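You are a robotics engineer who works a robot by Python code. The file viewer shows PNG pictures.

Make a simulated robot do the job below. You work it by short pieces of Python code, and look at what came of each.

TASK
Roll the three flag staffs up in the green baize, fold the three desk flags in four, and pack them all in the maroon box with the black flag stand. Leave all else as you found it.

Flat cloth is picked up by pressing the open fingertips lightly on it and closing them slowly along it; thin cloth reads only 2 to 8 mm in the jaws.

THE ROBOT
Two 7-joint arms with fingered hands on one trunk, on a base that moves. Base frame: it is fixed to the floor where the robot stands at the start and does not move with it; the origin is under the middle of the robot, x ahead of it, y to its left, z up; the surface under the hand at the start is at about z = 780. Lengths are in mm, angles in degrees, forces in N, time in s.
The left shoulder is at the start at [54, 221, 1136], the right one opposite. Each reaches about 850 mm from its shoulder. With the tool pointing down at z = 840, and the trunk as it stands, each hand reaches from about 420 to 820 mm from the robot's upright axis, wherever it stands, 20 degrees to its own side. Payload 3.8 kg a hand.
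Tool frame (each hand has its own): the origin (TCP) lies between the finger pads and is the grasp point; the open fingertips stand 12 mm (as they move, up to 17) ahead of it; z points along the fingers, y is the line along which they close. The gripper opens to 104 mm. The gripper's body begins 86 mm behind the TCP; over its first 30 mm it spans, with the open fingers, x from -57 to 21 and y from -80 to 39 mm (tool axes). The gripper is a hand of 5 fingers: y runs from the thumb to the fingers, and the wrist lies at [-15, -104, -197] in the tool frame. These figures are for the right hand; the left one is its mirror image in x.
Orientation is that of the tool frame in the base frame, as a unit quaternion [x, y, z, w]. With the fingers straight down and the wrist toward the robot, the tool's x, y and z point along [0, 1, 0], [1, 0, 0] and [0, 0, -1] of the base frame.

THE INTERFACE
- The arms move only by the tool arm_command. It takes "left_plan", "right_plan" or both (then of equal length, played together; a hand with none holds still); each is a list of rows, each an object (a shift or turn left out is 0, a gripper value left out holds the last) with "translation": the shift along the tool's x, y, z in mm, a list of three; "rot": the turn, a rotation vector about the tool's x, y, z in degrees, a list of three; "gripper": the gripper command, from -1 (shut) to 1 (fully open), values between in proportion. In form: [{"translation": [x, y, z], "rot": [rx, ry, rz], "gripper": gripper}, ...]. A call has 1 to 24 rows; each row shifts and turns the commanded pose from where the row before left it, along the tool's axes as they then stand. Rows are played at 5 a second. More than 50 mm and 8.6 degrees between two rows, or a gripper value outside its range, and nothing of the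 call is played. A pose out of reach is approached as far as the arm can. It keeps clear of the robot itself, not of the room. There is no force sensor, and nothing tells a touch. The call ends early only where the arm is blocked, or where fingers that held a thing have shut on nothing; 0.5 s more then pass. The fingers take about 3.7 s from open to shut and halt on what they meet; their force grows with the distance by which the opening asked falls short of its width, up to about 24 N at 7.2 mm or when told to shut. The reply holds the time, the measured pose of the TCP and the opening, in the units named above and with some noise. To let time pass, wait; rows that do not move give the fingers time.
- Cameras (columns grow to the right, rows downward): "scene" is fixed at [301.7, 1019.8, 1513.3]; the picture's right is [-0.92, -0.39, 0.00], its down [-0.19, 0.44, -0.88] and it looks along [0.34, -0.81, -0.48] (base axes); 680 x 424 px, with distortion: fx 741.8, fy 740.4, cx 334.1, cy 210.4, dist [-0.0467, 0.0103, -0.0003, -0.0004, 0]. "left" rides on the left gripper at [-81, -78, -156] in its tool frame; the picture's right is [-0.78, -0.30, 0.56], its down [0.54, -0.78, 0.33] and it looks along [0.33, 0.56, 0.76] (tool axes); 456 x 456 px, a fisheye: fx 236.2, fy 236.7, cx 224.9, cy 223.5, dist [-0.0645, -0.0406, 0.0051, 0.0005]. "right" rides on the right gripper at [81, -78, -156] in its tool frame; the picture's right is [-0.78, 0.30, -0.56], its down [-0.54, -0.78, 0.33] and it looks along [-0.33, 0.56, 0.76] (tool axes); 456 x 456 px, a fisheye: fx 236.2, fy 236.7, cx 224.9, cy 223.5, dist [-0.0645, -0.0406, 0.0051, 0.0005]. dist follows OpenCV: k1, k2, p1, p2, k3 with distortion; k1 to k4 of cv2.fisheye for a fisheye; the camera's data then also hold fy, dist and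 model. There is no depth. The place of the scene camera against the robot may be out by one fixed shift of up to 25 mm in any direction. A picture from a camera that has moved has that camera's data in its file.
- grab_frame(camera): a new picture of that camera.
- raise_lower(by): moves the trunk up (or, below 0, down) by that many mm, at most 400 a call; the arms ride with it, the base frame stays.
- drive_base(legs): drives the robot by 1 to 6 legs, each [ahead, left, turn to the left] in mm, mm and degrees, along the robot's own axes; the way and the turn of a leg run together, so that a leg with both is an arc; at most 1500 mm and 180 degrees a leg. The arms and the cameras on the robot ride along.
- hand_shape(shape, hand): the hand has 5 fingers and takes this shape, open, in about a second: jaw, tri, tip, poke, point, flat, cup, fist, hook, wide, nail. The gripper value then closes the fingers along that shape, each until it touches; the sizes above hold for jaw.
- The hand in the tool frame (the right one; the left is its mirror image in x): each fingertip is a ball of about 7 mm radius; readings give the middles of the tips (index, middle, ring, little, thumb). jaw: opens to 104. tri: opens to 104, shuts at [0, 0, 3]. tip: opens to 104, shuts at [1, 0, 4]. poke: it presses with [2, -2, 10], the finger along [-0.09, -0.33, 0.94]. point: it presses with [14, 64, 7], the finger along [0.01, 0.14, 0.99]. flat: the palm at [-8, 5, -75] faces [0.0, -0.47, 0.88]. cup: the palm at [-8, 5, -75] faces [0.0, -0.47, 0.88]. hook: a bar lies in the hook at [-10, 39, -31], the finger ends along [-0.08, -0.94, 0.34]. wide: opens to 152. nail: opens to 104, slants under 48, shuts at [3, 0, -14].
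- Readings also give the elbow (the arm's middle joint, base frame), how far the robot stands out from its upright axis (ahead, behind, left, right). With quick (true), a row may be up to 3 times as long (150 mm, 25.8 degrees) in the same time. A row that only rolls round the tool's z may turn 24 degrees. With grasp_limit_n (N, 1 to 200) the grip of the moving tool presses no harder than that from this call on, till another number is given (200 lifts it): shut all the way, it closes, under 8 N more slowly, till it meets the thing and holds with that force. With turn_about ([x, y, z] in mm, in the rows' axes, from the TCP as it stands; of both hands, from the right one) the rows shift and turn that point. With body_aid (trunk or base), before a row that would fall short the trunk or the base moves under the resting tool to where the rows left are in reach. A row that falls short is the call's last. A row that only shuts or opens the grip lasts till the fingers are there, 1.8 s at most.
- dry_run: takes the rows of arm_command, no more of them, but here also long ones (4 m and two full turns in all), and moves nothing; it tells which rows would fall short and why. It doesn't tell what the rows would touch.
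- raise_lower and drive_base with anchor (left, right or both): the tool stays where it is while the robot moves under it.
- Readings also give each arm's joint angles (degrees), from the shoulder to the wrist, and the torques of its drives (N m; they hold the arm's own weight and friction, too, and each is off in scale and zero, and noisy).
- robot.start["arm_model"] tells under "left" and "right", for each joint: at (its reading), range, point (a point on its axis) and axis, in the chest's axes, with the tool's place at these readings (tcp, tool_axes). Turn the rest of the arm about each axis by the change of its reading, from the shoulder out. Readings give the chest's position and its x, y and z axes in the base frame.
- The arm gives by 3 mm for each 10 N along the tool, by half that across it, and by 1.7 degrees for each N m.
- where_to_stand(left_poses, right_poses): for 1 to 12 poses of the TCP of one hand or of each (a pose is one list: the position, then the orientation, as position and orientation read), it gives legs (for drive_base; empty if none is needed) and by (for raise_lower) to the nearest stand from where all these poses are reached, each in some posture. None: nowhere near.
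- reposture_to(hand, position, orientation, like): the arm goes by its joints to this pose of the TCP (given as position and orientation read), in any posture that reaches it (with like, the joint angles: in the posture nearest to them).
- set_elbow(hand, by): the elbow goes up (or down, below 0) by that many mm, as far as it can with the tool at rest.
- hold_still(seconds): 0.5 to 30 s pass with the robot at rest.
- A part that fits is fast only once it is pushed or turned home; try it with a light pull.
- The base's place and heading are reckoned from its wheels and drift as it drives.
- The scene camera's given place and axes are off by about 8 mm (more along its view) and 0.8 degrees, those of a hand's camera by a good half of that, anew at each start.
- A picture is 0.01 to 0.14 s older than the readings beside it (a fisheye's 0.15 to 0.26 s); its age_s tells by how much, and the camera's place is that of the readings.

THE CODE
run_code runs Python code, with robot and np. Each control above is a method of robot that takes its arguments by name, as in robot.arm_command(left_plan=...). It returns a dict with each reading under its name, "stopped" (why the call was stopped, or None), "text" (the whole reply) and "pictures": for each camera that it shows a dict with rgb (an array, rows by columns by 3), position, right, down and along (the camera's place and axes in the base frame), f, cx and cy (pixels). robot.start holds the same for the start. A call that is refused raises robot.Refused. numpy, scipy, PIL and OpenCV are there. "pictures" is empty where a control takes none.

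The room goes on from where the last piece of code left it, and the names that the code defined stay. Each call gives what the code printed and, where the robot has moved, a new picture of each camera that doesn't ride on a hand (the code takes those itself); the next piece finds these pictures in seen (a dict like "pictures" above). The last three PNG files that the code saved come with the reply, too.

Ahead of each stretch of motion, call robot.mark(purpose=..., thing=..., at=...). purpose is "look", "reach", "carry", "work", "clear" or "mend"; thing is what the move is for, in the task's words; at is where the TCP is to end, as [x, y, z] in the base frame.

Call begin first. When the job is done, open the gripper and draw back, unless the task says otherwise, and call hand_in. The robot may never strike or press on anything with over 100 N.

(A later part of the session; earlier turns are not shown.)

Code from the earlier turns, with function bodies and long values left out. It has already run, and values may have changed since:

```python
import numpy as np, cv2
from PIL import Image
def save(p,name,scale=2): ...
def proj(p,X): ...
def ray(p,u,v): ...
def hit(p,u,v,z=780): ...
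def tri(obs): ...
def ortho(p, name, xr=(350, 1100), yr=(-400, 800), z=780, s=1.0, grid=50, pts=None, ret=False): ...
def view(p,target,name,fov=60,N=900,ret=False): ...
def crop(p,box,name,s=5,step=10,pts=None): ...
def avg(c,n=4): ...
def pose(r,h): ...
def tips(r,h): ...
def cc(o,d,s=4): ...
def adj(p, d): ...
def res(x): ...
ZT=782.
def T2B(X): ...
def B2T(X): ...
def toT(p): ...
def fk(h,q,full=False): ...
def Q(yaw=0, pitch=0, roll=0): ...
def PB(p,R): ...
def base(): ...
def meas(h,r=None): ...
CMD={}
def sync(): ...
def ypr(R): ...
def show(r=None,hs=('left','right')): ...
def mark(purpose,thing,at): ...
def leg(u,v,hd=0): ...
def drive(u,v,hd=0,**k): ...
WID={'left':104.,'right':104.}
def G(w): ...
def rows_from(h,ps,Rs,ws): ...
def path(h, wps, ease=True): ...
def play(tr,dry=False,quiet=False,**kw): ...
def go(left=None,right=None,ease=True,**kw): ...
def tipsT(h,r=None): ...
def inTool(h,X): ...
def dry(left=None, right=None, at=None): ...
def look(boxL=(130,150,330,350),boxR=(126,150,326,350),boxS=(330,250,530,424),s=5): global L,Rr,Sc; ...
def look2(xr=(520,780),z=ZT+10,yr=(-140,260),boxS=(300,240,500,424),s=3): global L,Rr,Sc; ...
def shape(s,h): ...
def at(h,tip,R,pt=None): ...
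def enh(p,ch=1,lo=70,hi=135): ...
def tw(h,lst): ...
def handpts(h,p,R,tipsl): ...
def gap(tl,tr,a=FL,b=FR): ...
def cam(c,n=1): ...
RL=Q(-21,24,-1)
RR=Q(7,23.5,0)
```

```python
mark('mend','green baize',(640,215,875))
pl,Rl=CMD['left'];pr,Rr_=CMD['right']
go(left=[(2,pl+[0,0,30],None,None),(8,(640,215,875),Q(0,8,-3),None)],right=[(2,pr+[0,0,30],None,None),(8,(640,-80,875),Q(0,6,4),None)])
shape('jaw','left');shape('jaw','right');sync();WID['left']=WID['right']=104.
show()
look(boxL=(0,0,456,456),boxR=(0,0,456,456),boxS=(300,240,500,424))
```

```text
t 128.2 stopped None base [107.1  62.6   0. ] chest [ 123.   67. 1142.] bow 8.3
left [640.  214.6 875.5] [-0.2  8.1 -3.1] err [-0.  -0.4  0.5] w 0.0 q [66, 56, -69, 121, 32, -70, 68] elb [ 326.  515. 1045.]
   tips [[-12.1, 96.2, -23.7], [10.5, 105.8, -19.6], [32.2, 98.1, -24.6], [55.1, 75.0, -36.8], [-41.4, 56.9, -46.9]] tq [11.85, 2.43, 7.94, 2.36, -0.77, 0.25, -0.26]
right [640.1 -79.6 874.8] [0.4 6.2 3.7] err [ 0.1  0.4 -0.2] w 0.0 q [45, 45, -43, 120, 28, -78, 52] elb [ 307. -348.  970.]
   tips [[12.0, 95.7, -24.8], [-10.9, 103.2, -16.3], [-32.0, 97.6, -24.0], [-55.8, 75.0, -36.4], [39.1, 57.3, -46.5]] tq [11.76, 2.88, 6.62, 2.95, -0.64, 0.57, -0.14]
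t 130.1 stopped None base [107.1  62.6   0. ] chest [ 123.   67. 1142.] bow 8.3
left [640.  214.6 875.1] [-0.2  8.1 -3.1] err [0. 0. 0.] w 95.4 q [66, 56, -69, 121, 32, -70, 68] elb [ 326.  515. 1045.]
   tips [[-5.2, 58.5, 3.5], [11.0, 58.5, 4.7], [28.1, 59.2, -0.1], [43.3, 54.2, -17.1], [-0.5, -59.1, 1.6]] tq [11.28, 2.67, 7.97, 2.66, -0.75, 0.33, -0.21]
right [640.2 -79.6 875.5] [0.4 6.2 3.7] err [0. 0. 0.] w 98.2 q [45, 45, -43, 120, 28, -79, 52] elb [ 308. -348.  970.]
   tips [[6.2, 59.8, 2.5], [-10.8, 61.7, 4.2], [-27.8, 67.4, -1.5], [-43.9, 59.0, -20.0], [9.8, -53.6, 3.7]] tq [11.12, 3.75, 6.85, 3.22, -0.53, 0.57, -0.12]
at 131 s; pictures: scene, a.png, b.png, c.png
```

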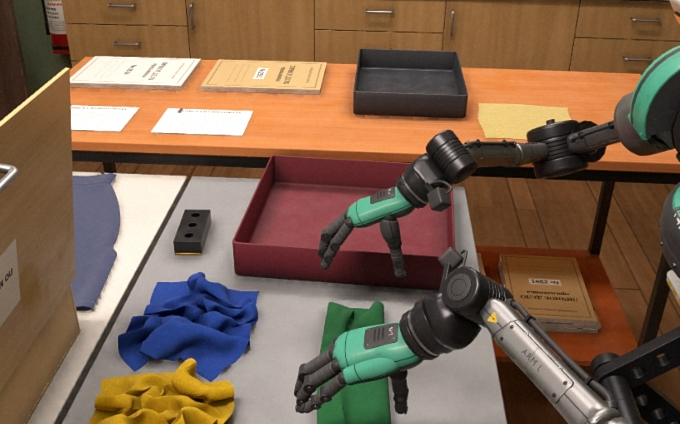

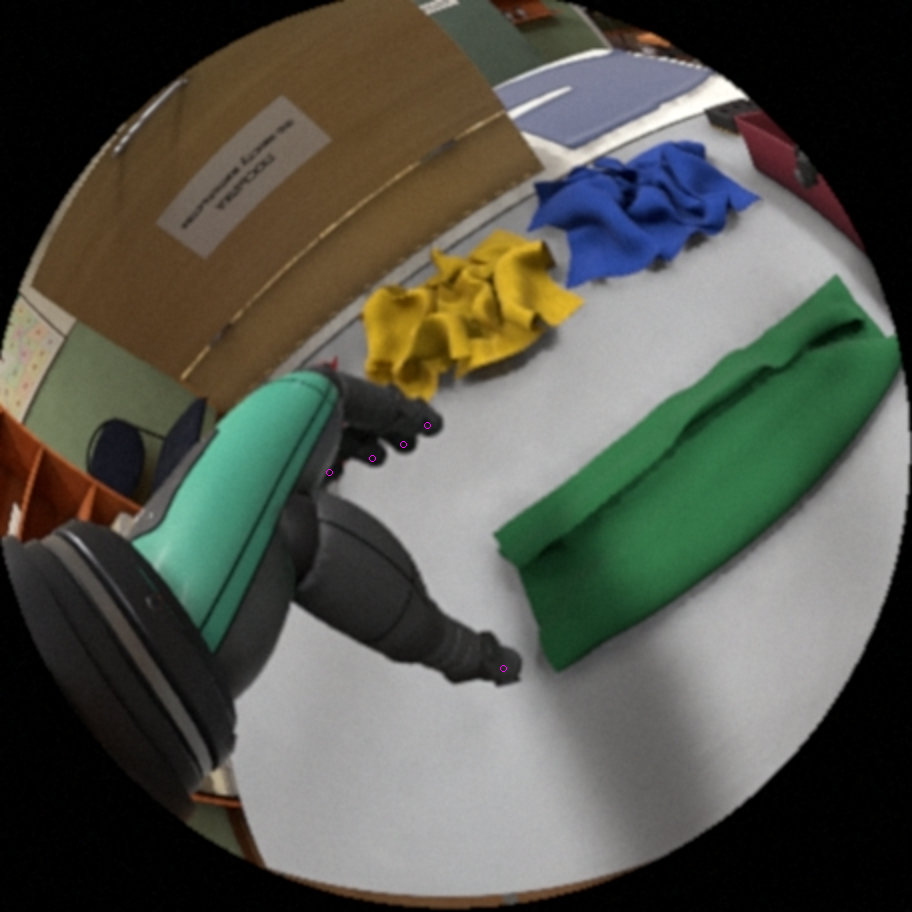

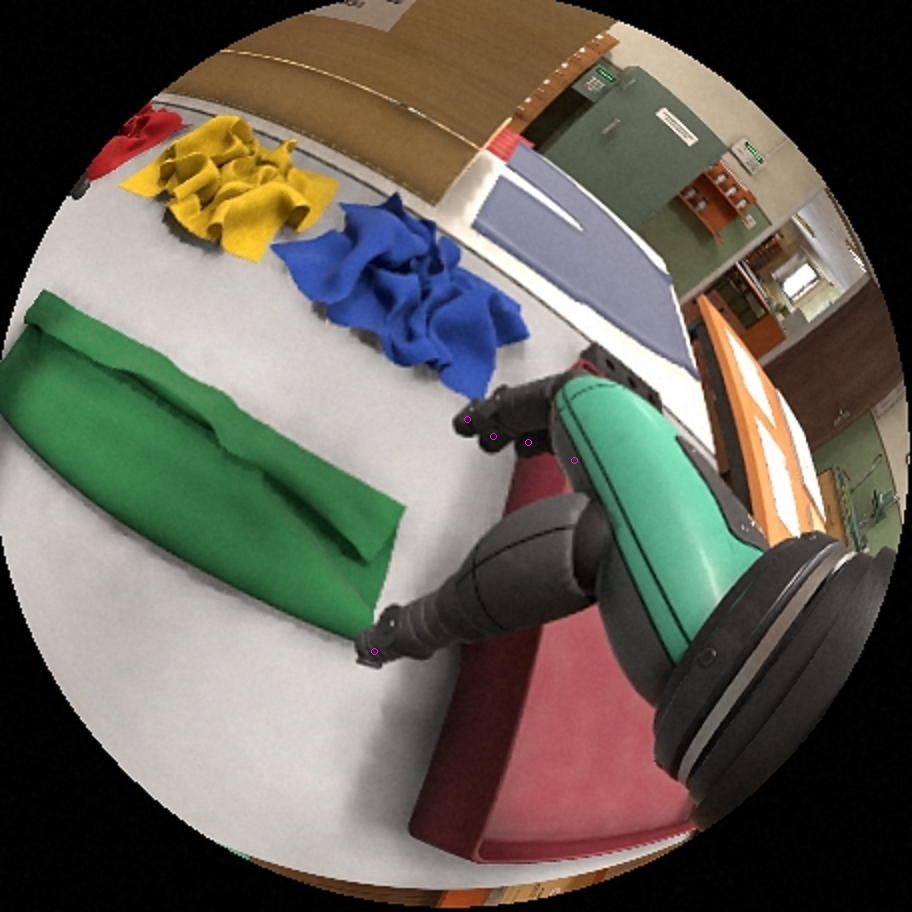

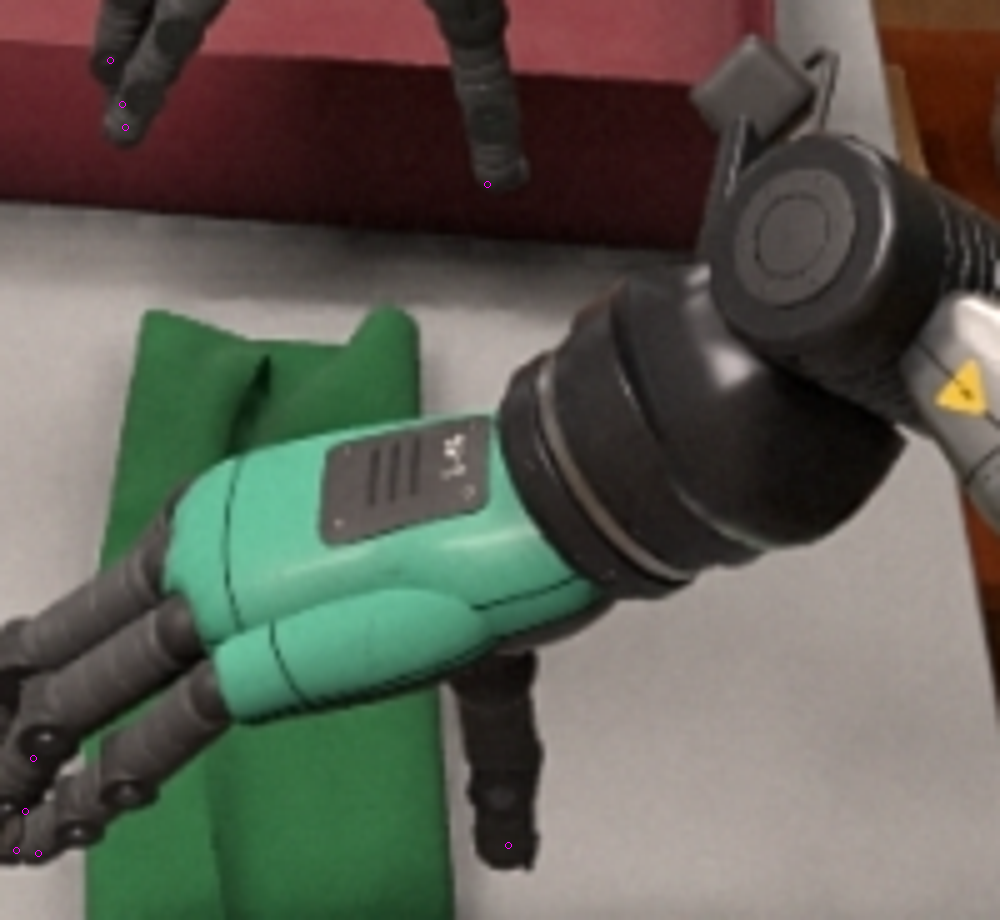

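```python
L=cam('left',6);Rr=cam('right',6);Sc=cam('scene',4)
print(L['position'],Rr['position'])
def enh2(p,lo,hi,ch=1):
    return enh(p,ch,lo,hi)
view(L,(645,120,795),'a.png',fov=70,N=1000)
view(Rr,(645,20,795),'b.png',fov=70,N=1000)
a=ortho(enh(L,1,40,130),None,xr=(570,730),yr=(-110,250),z=ZT+16,s=3,ret=True)
b=ortho(enh(Rr,1,40,130),None,xr=(570,730),yr=(-110,250),z=ZT+16,s=3,ret=True)
Image.fromarray(np.vstack([a,b])).save('c.png')
```

```text
[ 539.62488008  143.31005287 1025.47342261] [ 549.02776747  -10.27986068 1028.84023393]
at 134 s; pictures: a.png, b.png, c.png
```

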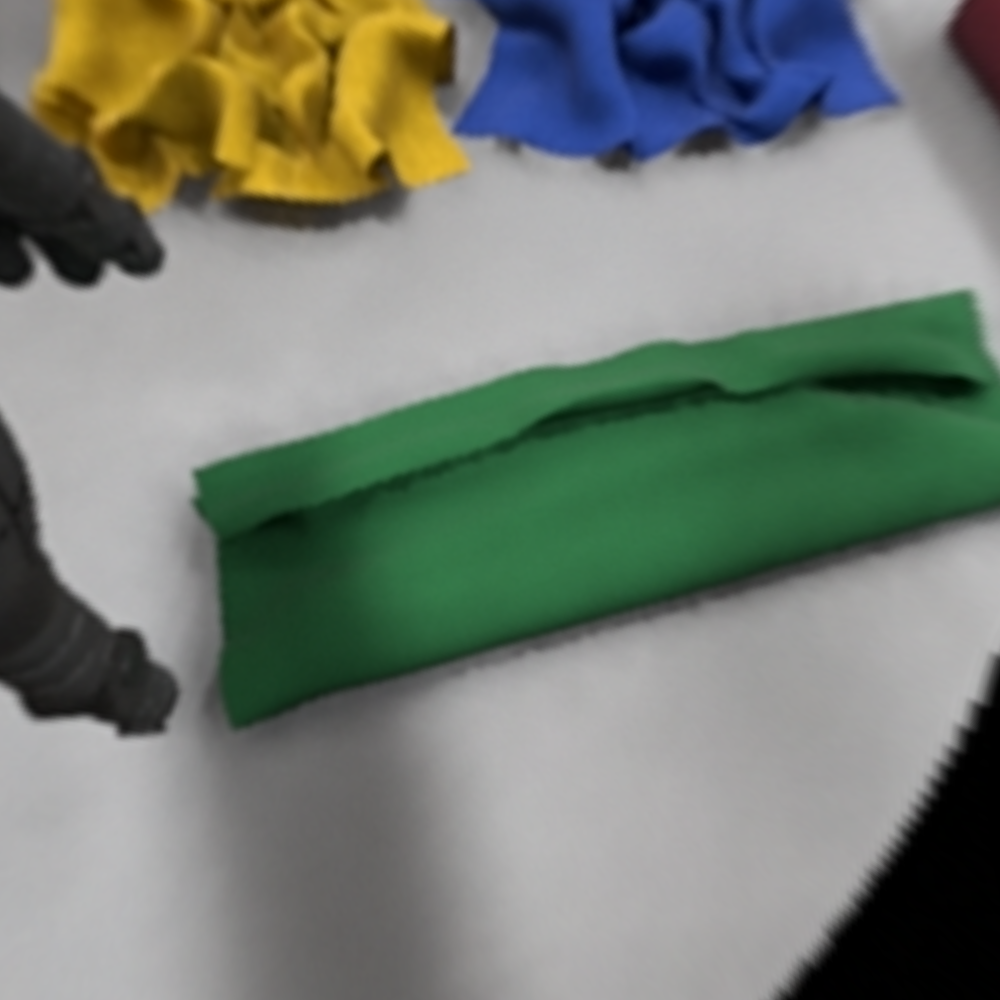

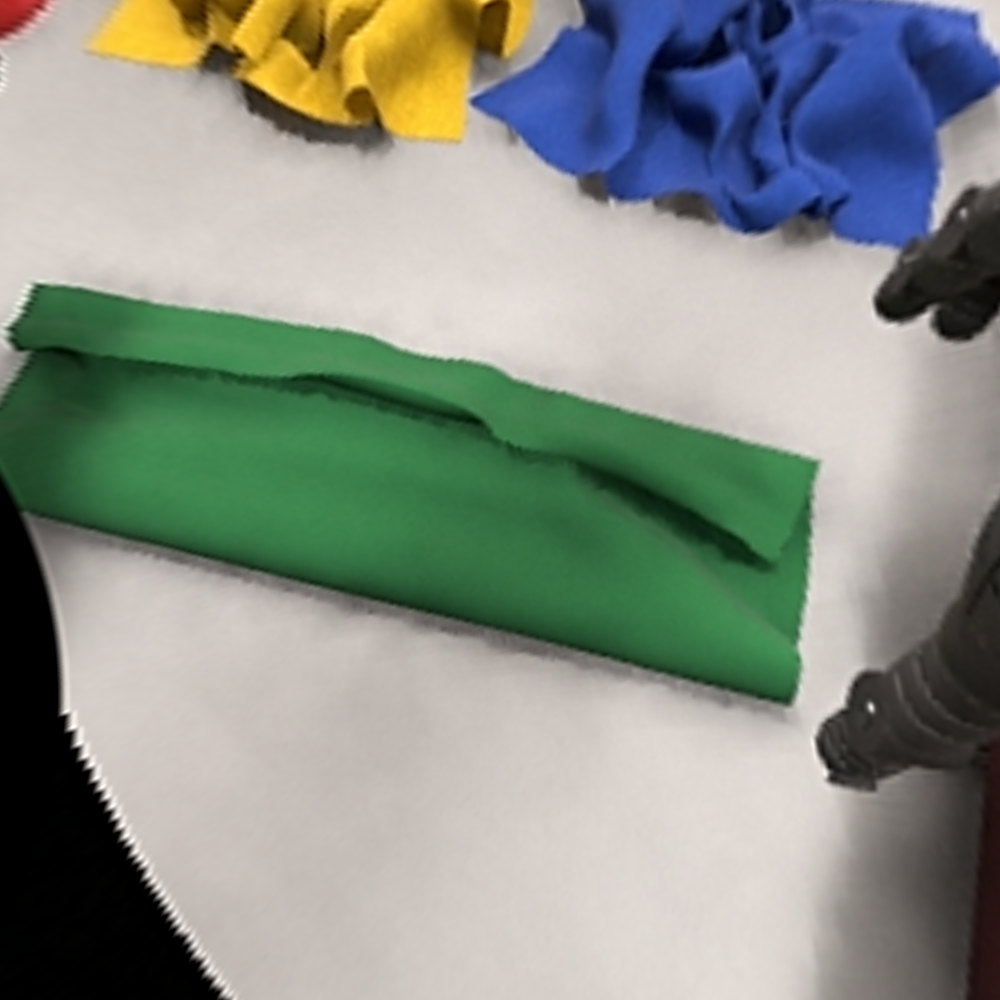

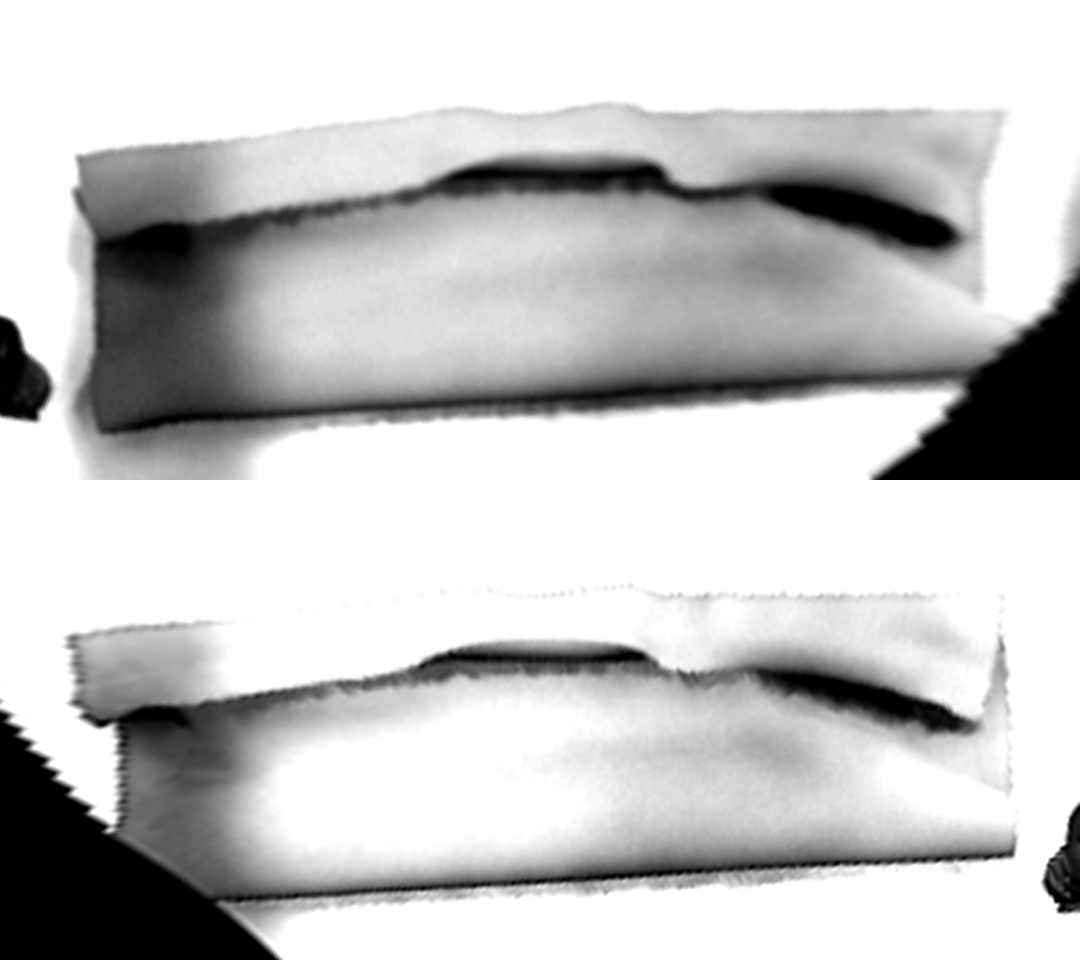

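```python
def thumbpt(w): return np.array([0,-(w/2+7.5),2.5])
def byth(p,R,w): return np.array(p,float)-R.apply(thumbpt(w))
RL=Q(0,30,-3);RR=Q(0,30,4)
pl=byth((630,198,816),RL,30);pr=byth((630,-62,816),RR,30)
print(pl,pr)
mark('mend','green baize',pl)
go(left=[(8,pl,RL,30)],right=[(8,pr,RR,30)],dry=True)
```

```text
[648.23728467 198.13083989 829.41209637] [648.23861652 -62.17439118 829.40978952]
every row is in reach
left fingertips at the last pose, as now bent (base frame): [[598.0, 411.0, 856.0], [594.0, 428.0, 855.0], [588.0, 444.0, 858.0], [571.0, 455.0, 871.0], [500.0, 383.0, 799.0]]
right fingertips at the last pose, as now bent (base frame): [[679.0, 176.0, 856.0], [687.0, 161.0, 855.0], [691.0, 145.0, 858.0], [686.0, 125.0, 872.0], [585.0, 137.0, 799.0]]
at 134 s; pictures: scene
```

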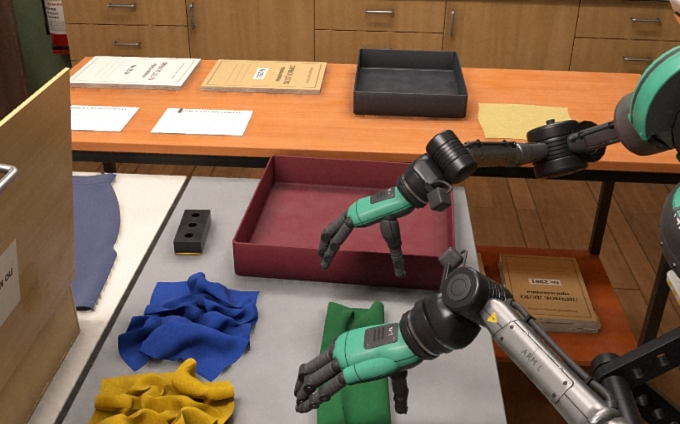

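```python
go(left=[(11,pl,RL,30),(13,None,None,None)],right=[(11,pr,RR,30),(13,None,None,None)])
print(tipsT('left').round(0),tipsT('right').round(0))
L=cam('left',4);Rr=cam('right',4);Sc=cam('scene',3)
view(L,(655,170,797),'a.png',fov=55,N=1000)
view(Rr,(655,-35,797),'b.png',fov=55,N=1000)
crop(Sc,(290,260,450,424),'c.png',s=6,step=0,pts=proj(Sc,np.r_[tipsT('left'),tipsT('right')]))
```

```text
t 139.4 stopped None base [107.1  62.6   0. ] chest [ 123.   67. 1142.] bow 8.3
left [648.7 198.3 829.2] [-0.1 29.8 -2.9] err [ 0.4  0.1 -0.2] w 29.1 q [54, 54, -76, 121, -11, -63, 88] elb [ 305.  508. 1004.]
   tips [[-6.3, 21.6, 3.8], [10.8, 22.3, 4.1], [27.7, 23.0, -0.2], [42.4, 25.2, -11.9], [0.6, -23.5, 2.7]] tq [10.35, 3.29, 7.1, 4.21, -0.95, 0.01, -0.22]
right [648.1 -62.2 829.3] [-0.1 29.9  4.1] err [-0.1 -0.  -0.1] w 29.8 q [29, 46, -48, 121, -14, -58, 71] elb [ 254. -348.  936.]
   tips [[5.6, 22.2, 4.5], [-11.2, 21.6, 3.5], [-27.2, 22.9, -0.1], [-43.3, 23.9, -12.9], [0.0, -22.9, 2.4]] tq [9.14, 3.54, 5.92, 4.81, -0.81, 0.46, -0.09]
[[669. 192. 837.]
 [670. 209. 836.]
 [669. 226. 840.]
 [666. 241. 850.]
 [630. 199. 815.]] [[ 669.  -56.  837.]
 [ 669.  -73.  836.]
 [ 669.  -89.  839.]
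 [ 664. -106.  850.]
 [ 629.  -62.  816.]]
at 139 s; pictures: scene, a.png, b.png, c.png
```

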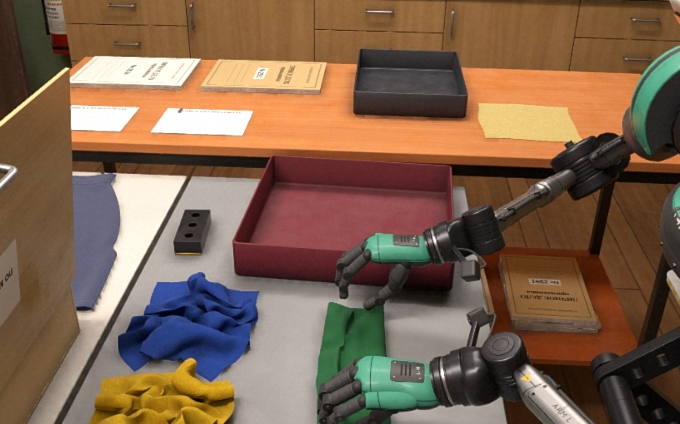

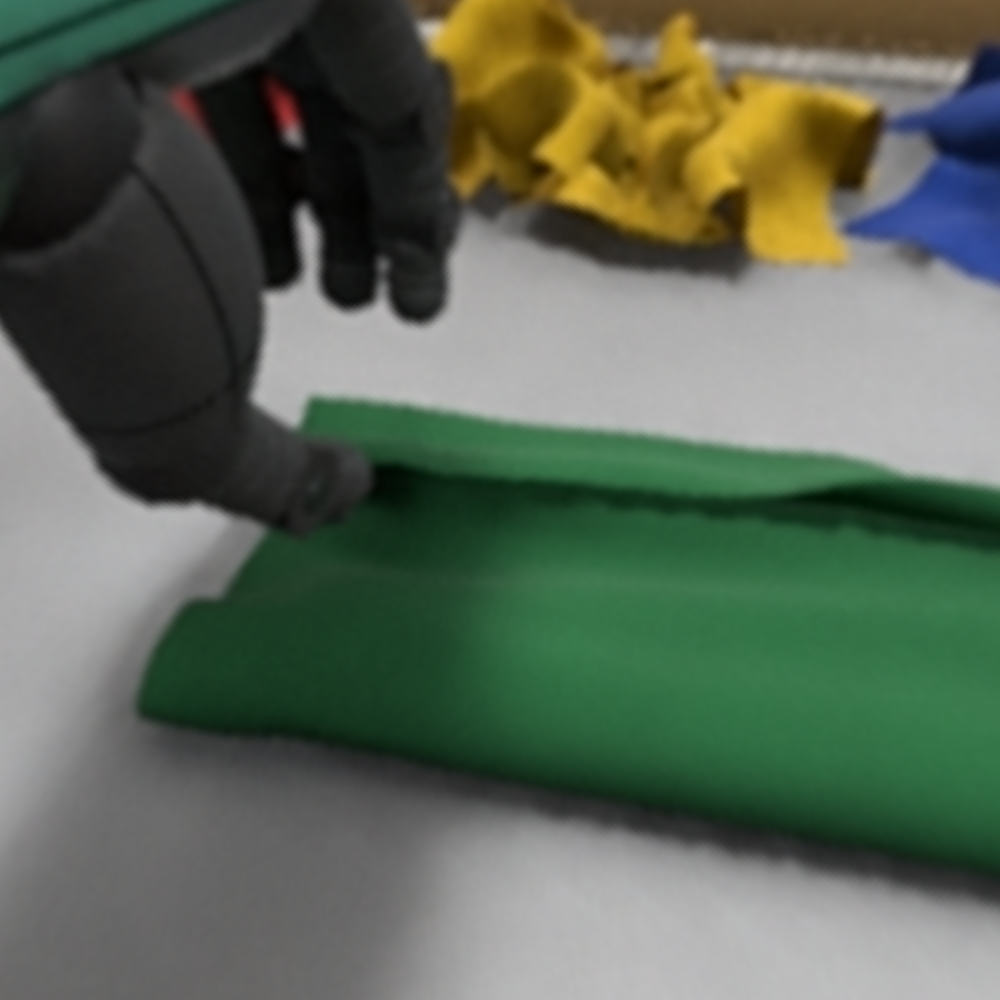

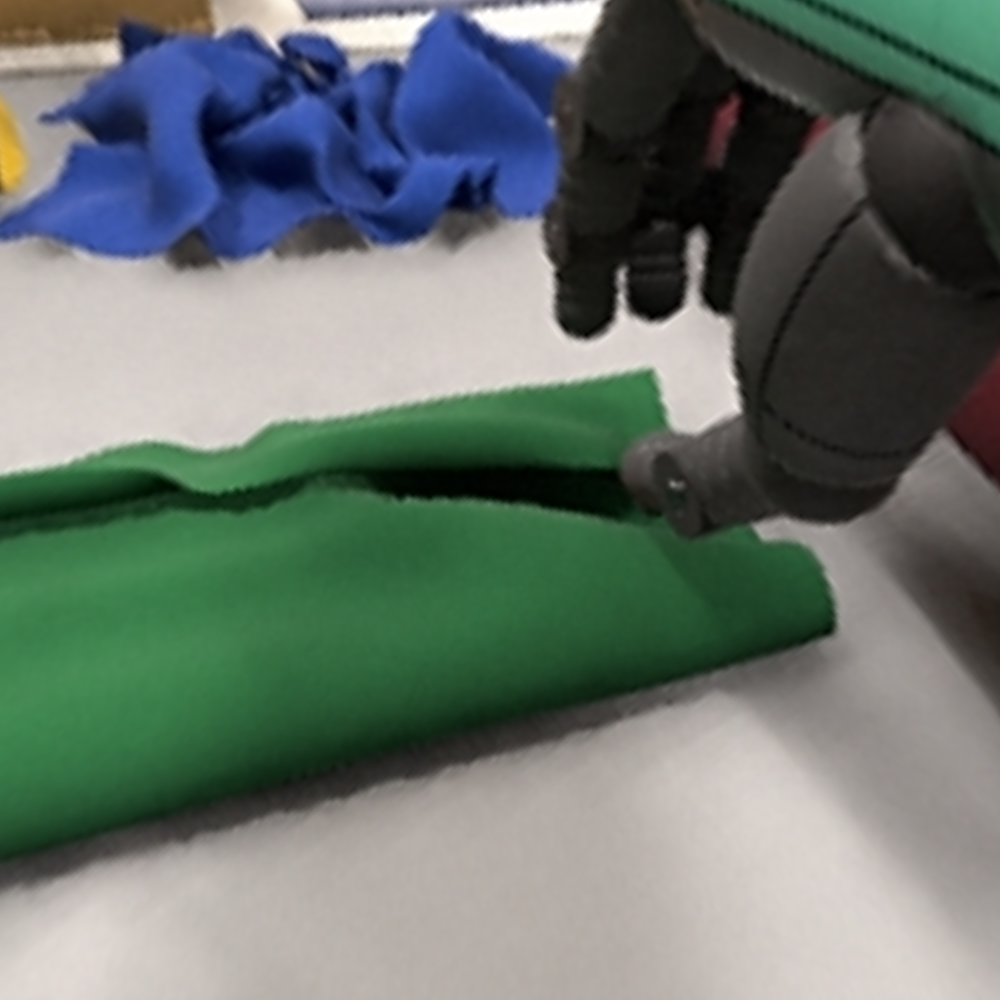

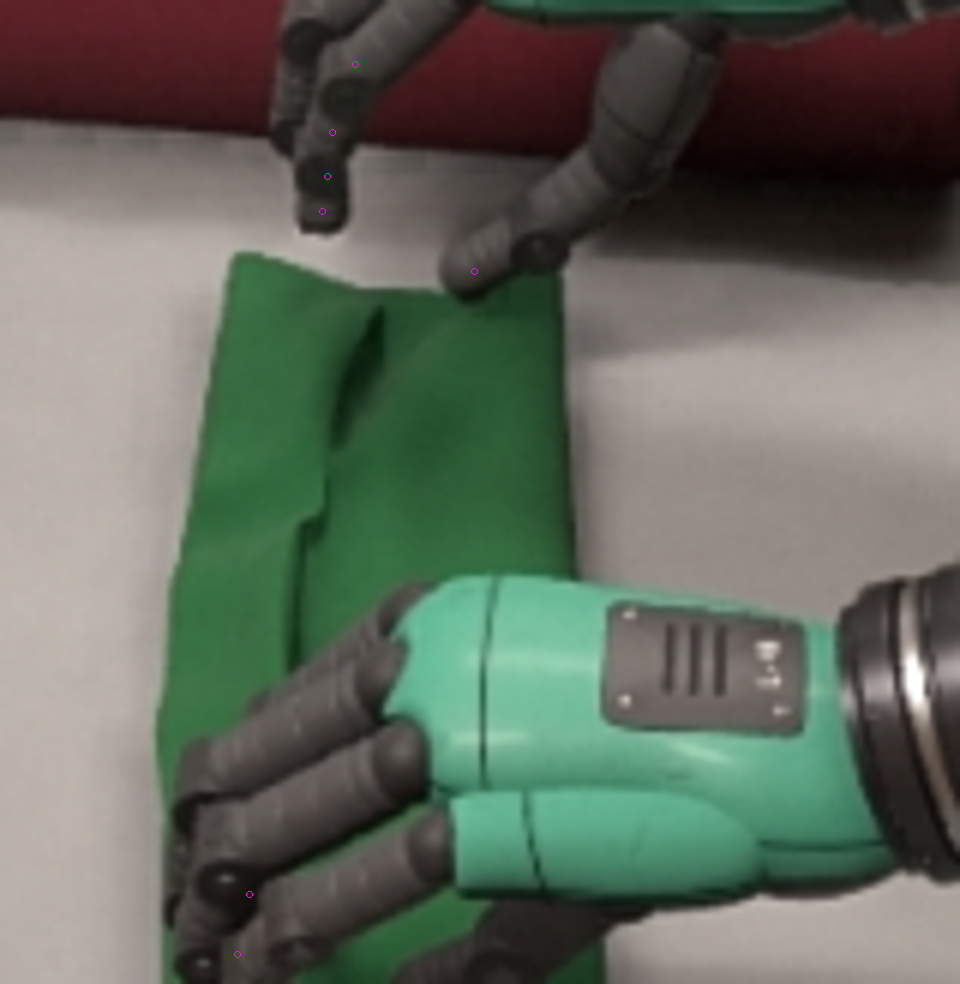

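```python
print(L['position'],Rr['position'])
ortho(enh(L,1,20,130),'a.png',xr=(570,730),yr=(60,250),z=ZT+16,s=5,grid=10)
ortho(enh(Rr,1,20,150),'b.png',xr=(570,730),yr=(-110,80),z=ZT+16,s=5,grid=10)
```

```text
[500.24229034 125.83699486 931.49862032] [503.14671277   7.02865278 933.4094656 ]
at 139 s; pictures: a.png, b.png
```

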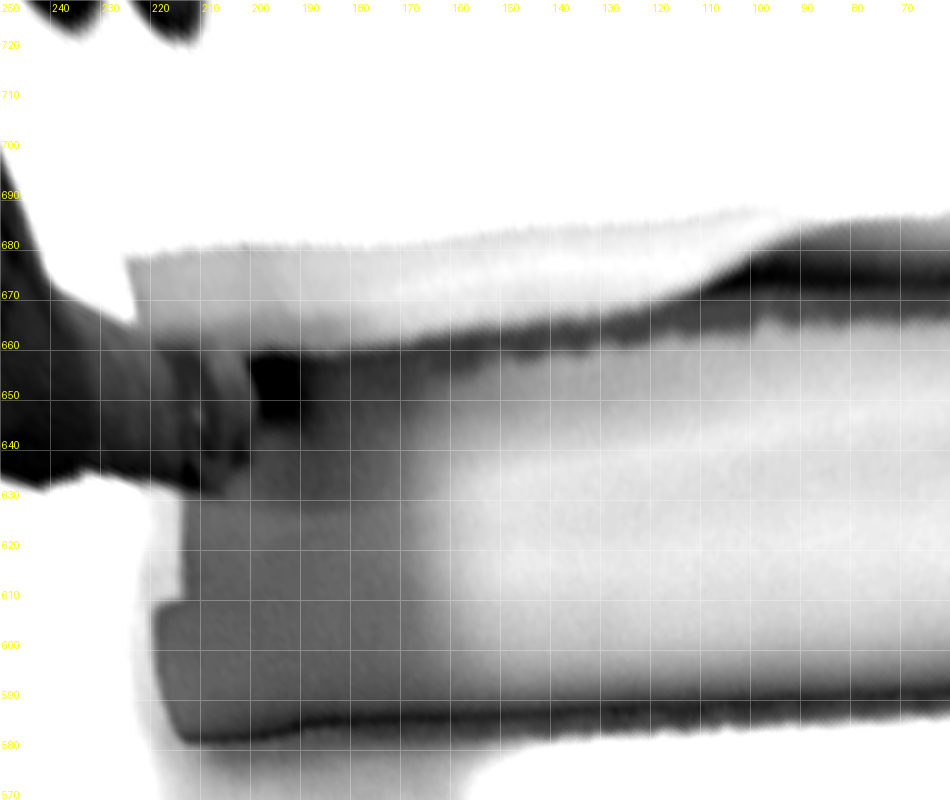

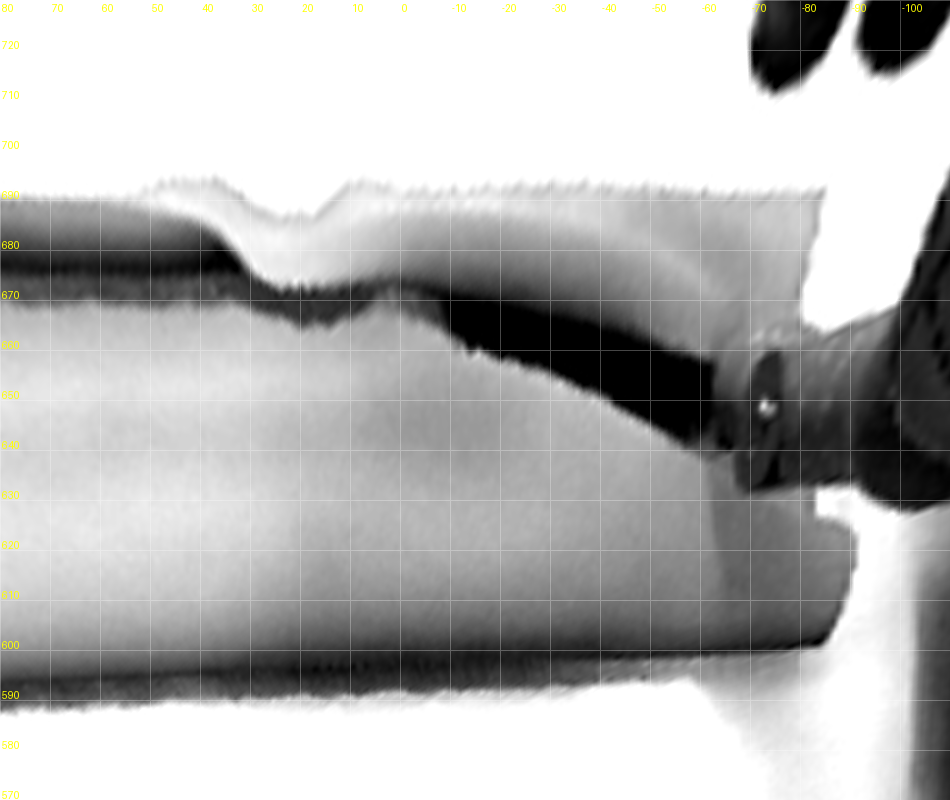

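```python
def thw(R,lst): return [(k,byth(p,R,max(w,3)),R,w) for k,p,w in lst]
wl=thw(RL,[(3,(641,197,796),30),(6,(662,197,795),30),(8,(663,197,799),21),(12,(662,197,804),0),(15,(662,197,804),0)])
wr=thw(RR,[(3,(642,-60,798.5),30),(6,(664,-60,797.5),30),(8,(665,-60,801),21),(12,(664,-60,806),0),(15,(664,-60,806),0)])
mark('mend','green baize',wl[-1][1])
go(left=wl,right=wr,grasp_limit_n=12)
L=cam('left',1);Rr=cam('right',1);Sc=cam('scene',1)
view(L,(655,170,797),'a.png',fov=55,N=900)
view(Rr,(655,-35,797),'b.png',fov=55,N=900)
crop(Sc,(290,260,450,424),'c.png',s=5,step=0,pts=proj(Sc,np.r_[tipsT('left'),tipsT('right')]))
```

```text
t 142.9 stopped None base [107.1  62.6   0. ] chest [ 123.   67. 1142.] bow 8.4
left [669.  198.  810.1] [-0.1 29.8 -2.9] err [ 0.5  0.9 -0.6] w 0.0 q [53, 51, -75, 115, -13, -59, 89] elb [311. 498. 993.]
   tips [[-7.4, 3.9, 4.3], [12.2, 2.5, 5.4], [28.2, 0.5, -0.1], [42.5, 2.1, -12.3], [0.8, -7.6, 4.8]] tq [10.78, 2.87, 7.25, 3.96, -0.84, -0.02, -0.23]
right [670.9 -59.5 812.2] [-0.1 29.9  4.1] err [ 0.3  0.7 -0.5] w 0.0 q [31, 43, -50, 114, -14, -55, 71] elb [ 265. -336.  930.]
   tips [[6.0, 3.5, 3.2], [-11.3, 2.1, 4.7], [-26.3, -1.5, 0.1], [-43.1, 1.1, -11.8], [0.1, -7.9, 4.6]] tq [9.49, 3.12, 5.96, 4.68, -0.79, 0.46, -0.07]
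at 143 s; pictures: scene, a.png, b.png, c.png
```

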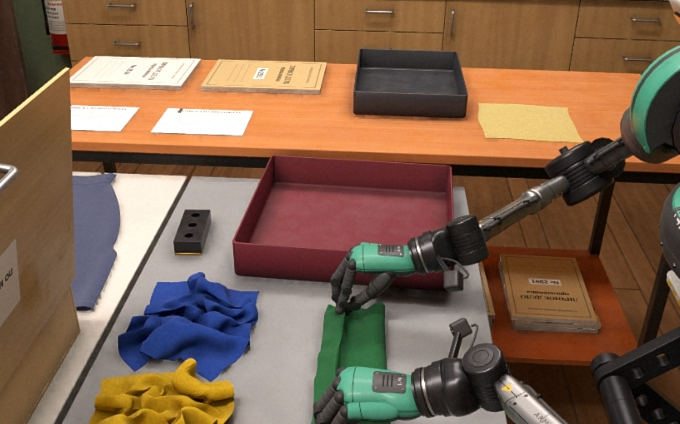

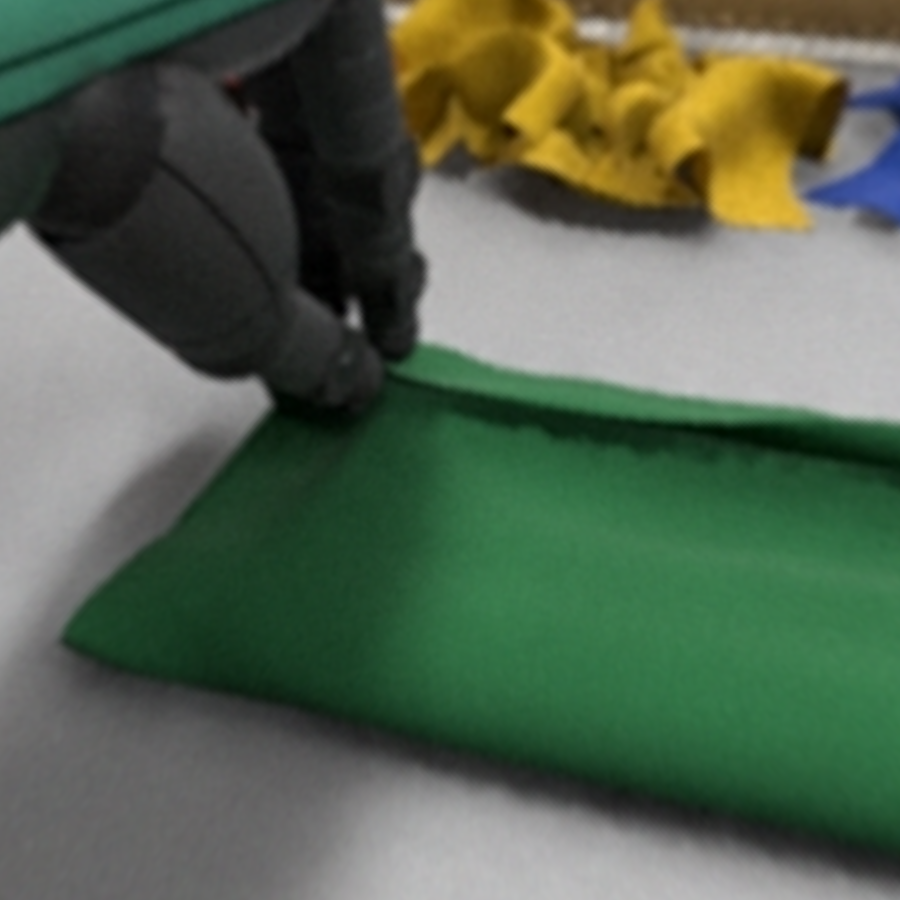

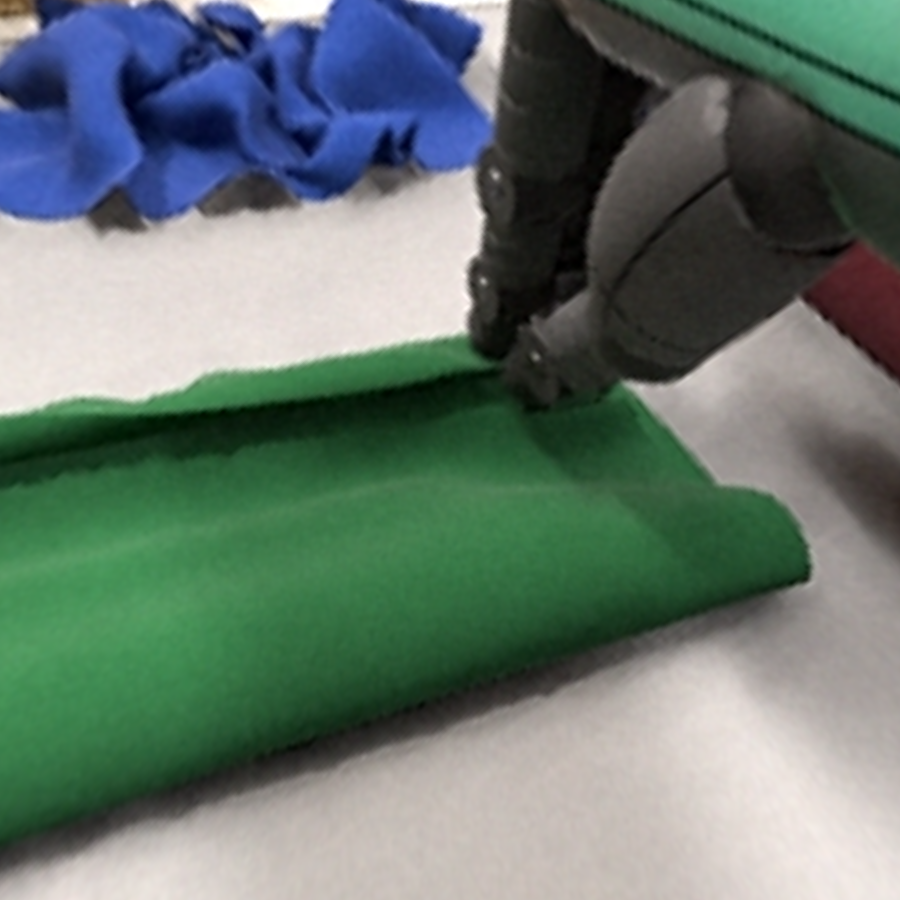

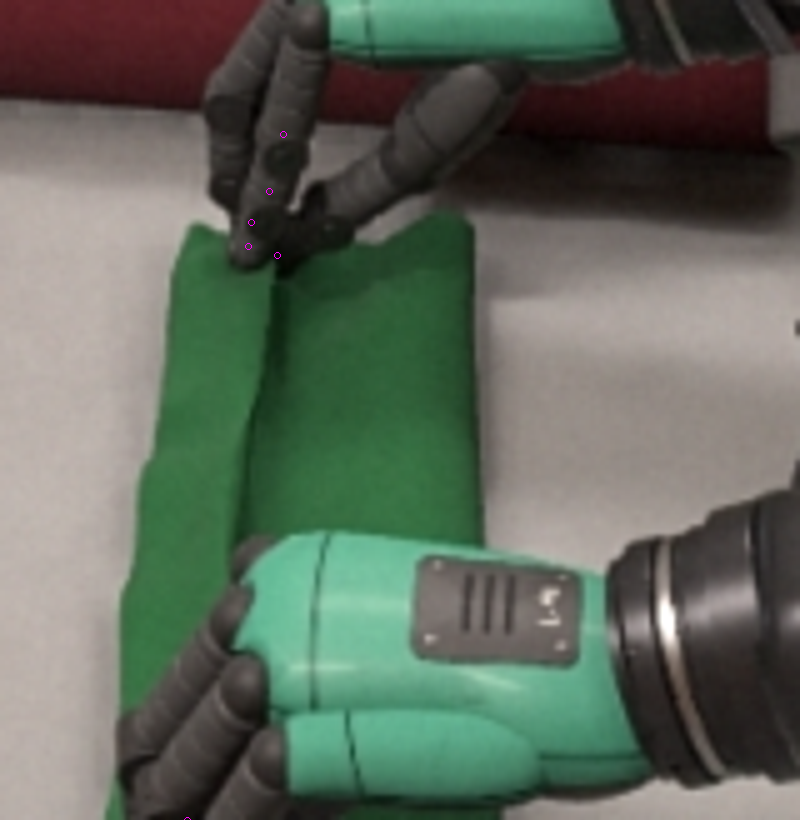

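```python
pl,_=CMD['left'];pr,_=CMD['right']
go(left=[(3,pl+[3,0,20],None,None)],right=[(3,pr+[3,0,20],None,None)])
def look3(tl,tr,fov=55,boxS=(290,260,450,424),n=1):
    global L,Rr,Sc
    L=cam('left',n);Rr=cam('right',n);Sc=cam('scene',n)
    view(L,tl,'a.png',fov=fov,N=900);view(Rr,tr,'b.png',fov=fov,N=900)
    s=max(2,int(900/(boxS[2]-boxS[0])))
    crop(Sc,boxS,'c.png',s=s,step=0,pts=proj(Sc,np.r_[tipsT('left'),tipsT('right')]))
look3((665,170,805),(665,-35,805))
```

```text
t 146.5 stopped None base [107.2  62.6   0. ] chest [ 123.   67. 1142.] bow 8.3
left [672.5 198.2 830.1] [-0.1 29.8 -2.9] err [ 0.9  1.  -0.6] w 0.0 q [55, 52, -75, 117, -9, -60, 87] elb [ 315.  500. 1003.]
   tips [[-6.1, 3.0, 4.0], [12.2, 2.5, 5.4], [28.2, 0.5, -0.1], [42.5, 2.1, -12.3], [1.5, -5.8, 4.0]] tq [10.18, 2.74, 7.18, 3.45, -1.03, 0.03, -0.19]
right [674.  -59.9 832.8] [-0.1 29.9  4.1] err [0.4 0.2 0.1] w 0.0 q [33, 43, -49, 116, -11, -57, 69] elb [ 271. -338.  935.]
   tips [[6.5, 2.7, 3.3], [-11.3, 2.1, 4.7], [-26.3, -1.5, 0.1], [-43.1, 1.1, -11.8], [-0.5, -6.7, 3.7]] tq [9.43, 3.76, 6.19, 4.74, -0.94, 0.43, -0.06]
at 147 s; pictures: scene, a.png, b.png, c.png
```

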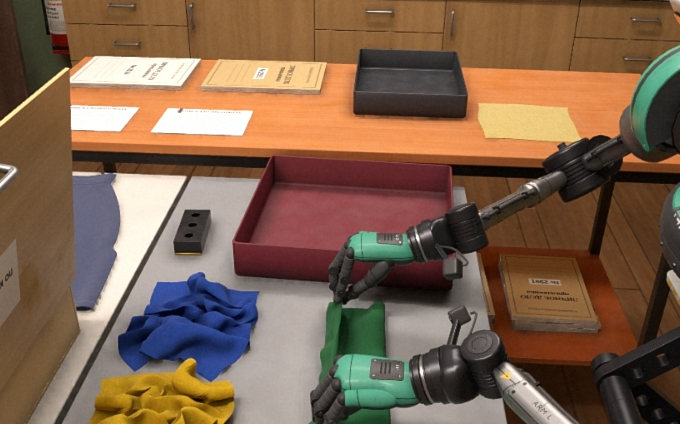

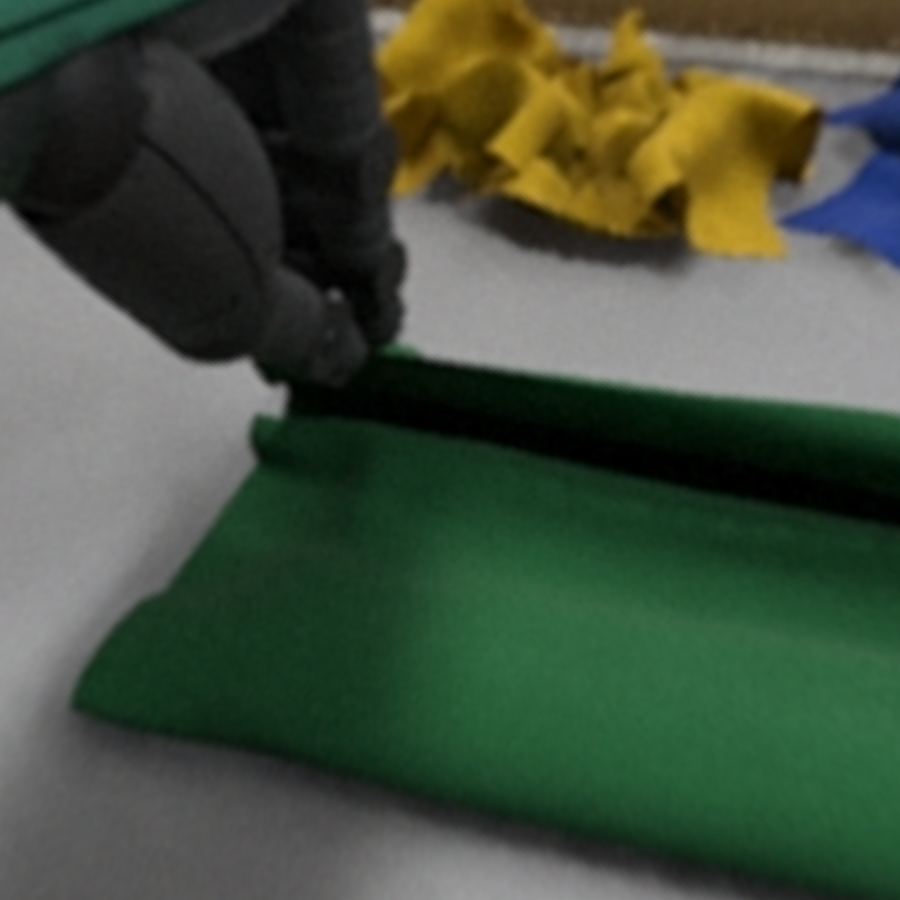

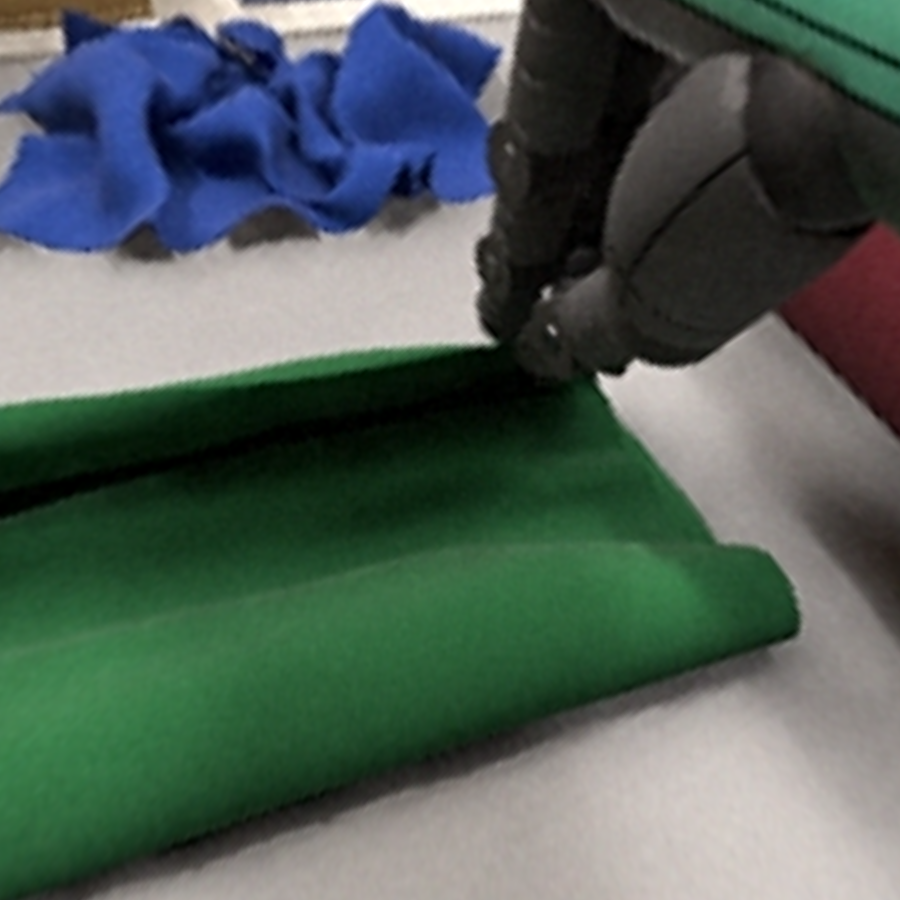

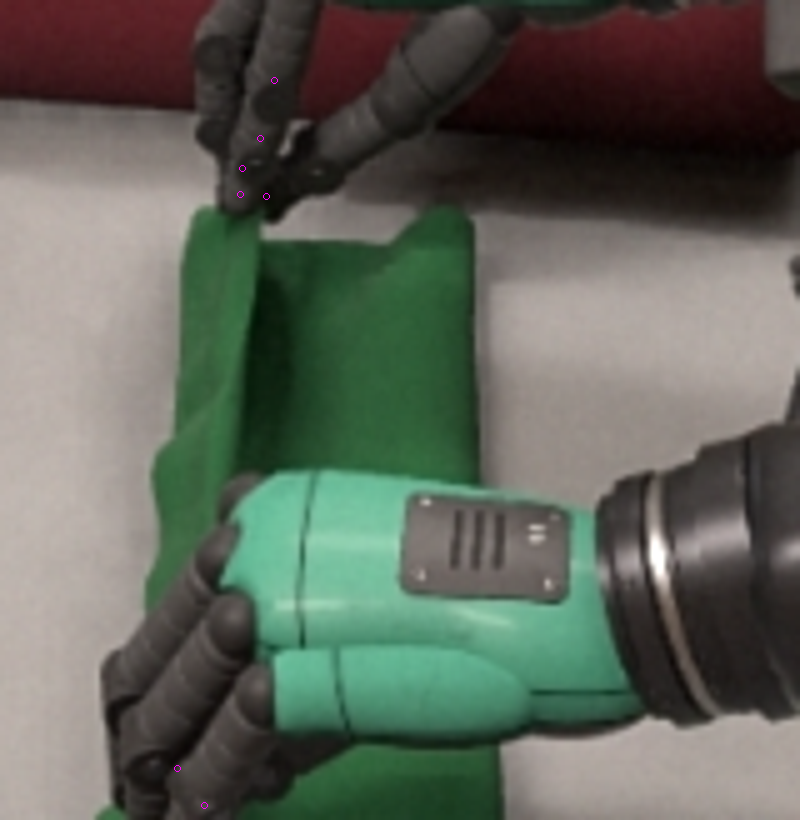

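```python
L=cam('left',3);Rr=cam('right',3);Sc=cam('scene',2)
def gam(p,g=0.6,hi=150):
    q=dict(p);x=p['rgb'][...,1].astype(np.float32);q['rgb']=np.repeat((np.clip(x/hi,0,1)**g*255).astype(np.uint8)[...,None],3,2);return q
view(gam(L),(660,140,800),'a.png',fov=70,N=1000);view(gam(Rr),(660,0,800),'b.png',fov=70,N=1000)
a=ortho(gam(L),None,xr=(570,730),yr=(-110,250),z=ZT+16,s=3,ret=True)
b=ortho(gam(Rr),None,xr=(570,730),yr=(-110,250),z=ZT+16,s=3,ret=True)
Image.fromarray(np.vstack([a,b])).save('c.png')
print(L['position'],Rr['position'])
```

```text
[524.14678067 125.49602634 932.56539484] [528.72254027   9.07293115 936.71065065]
at 150 s; pictures: a.png, b.png, c.png
```

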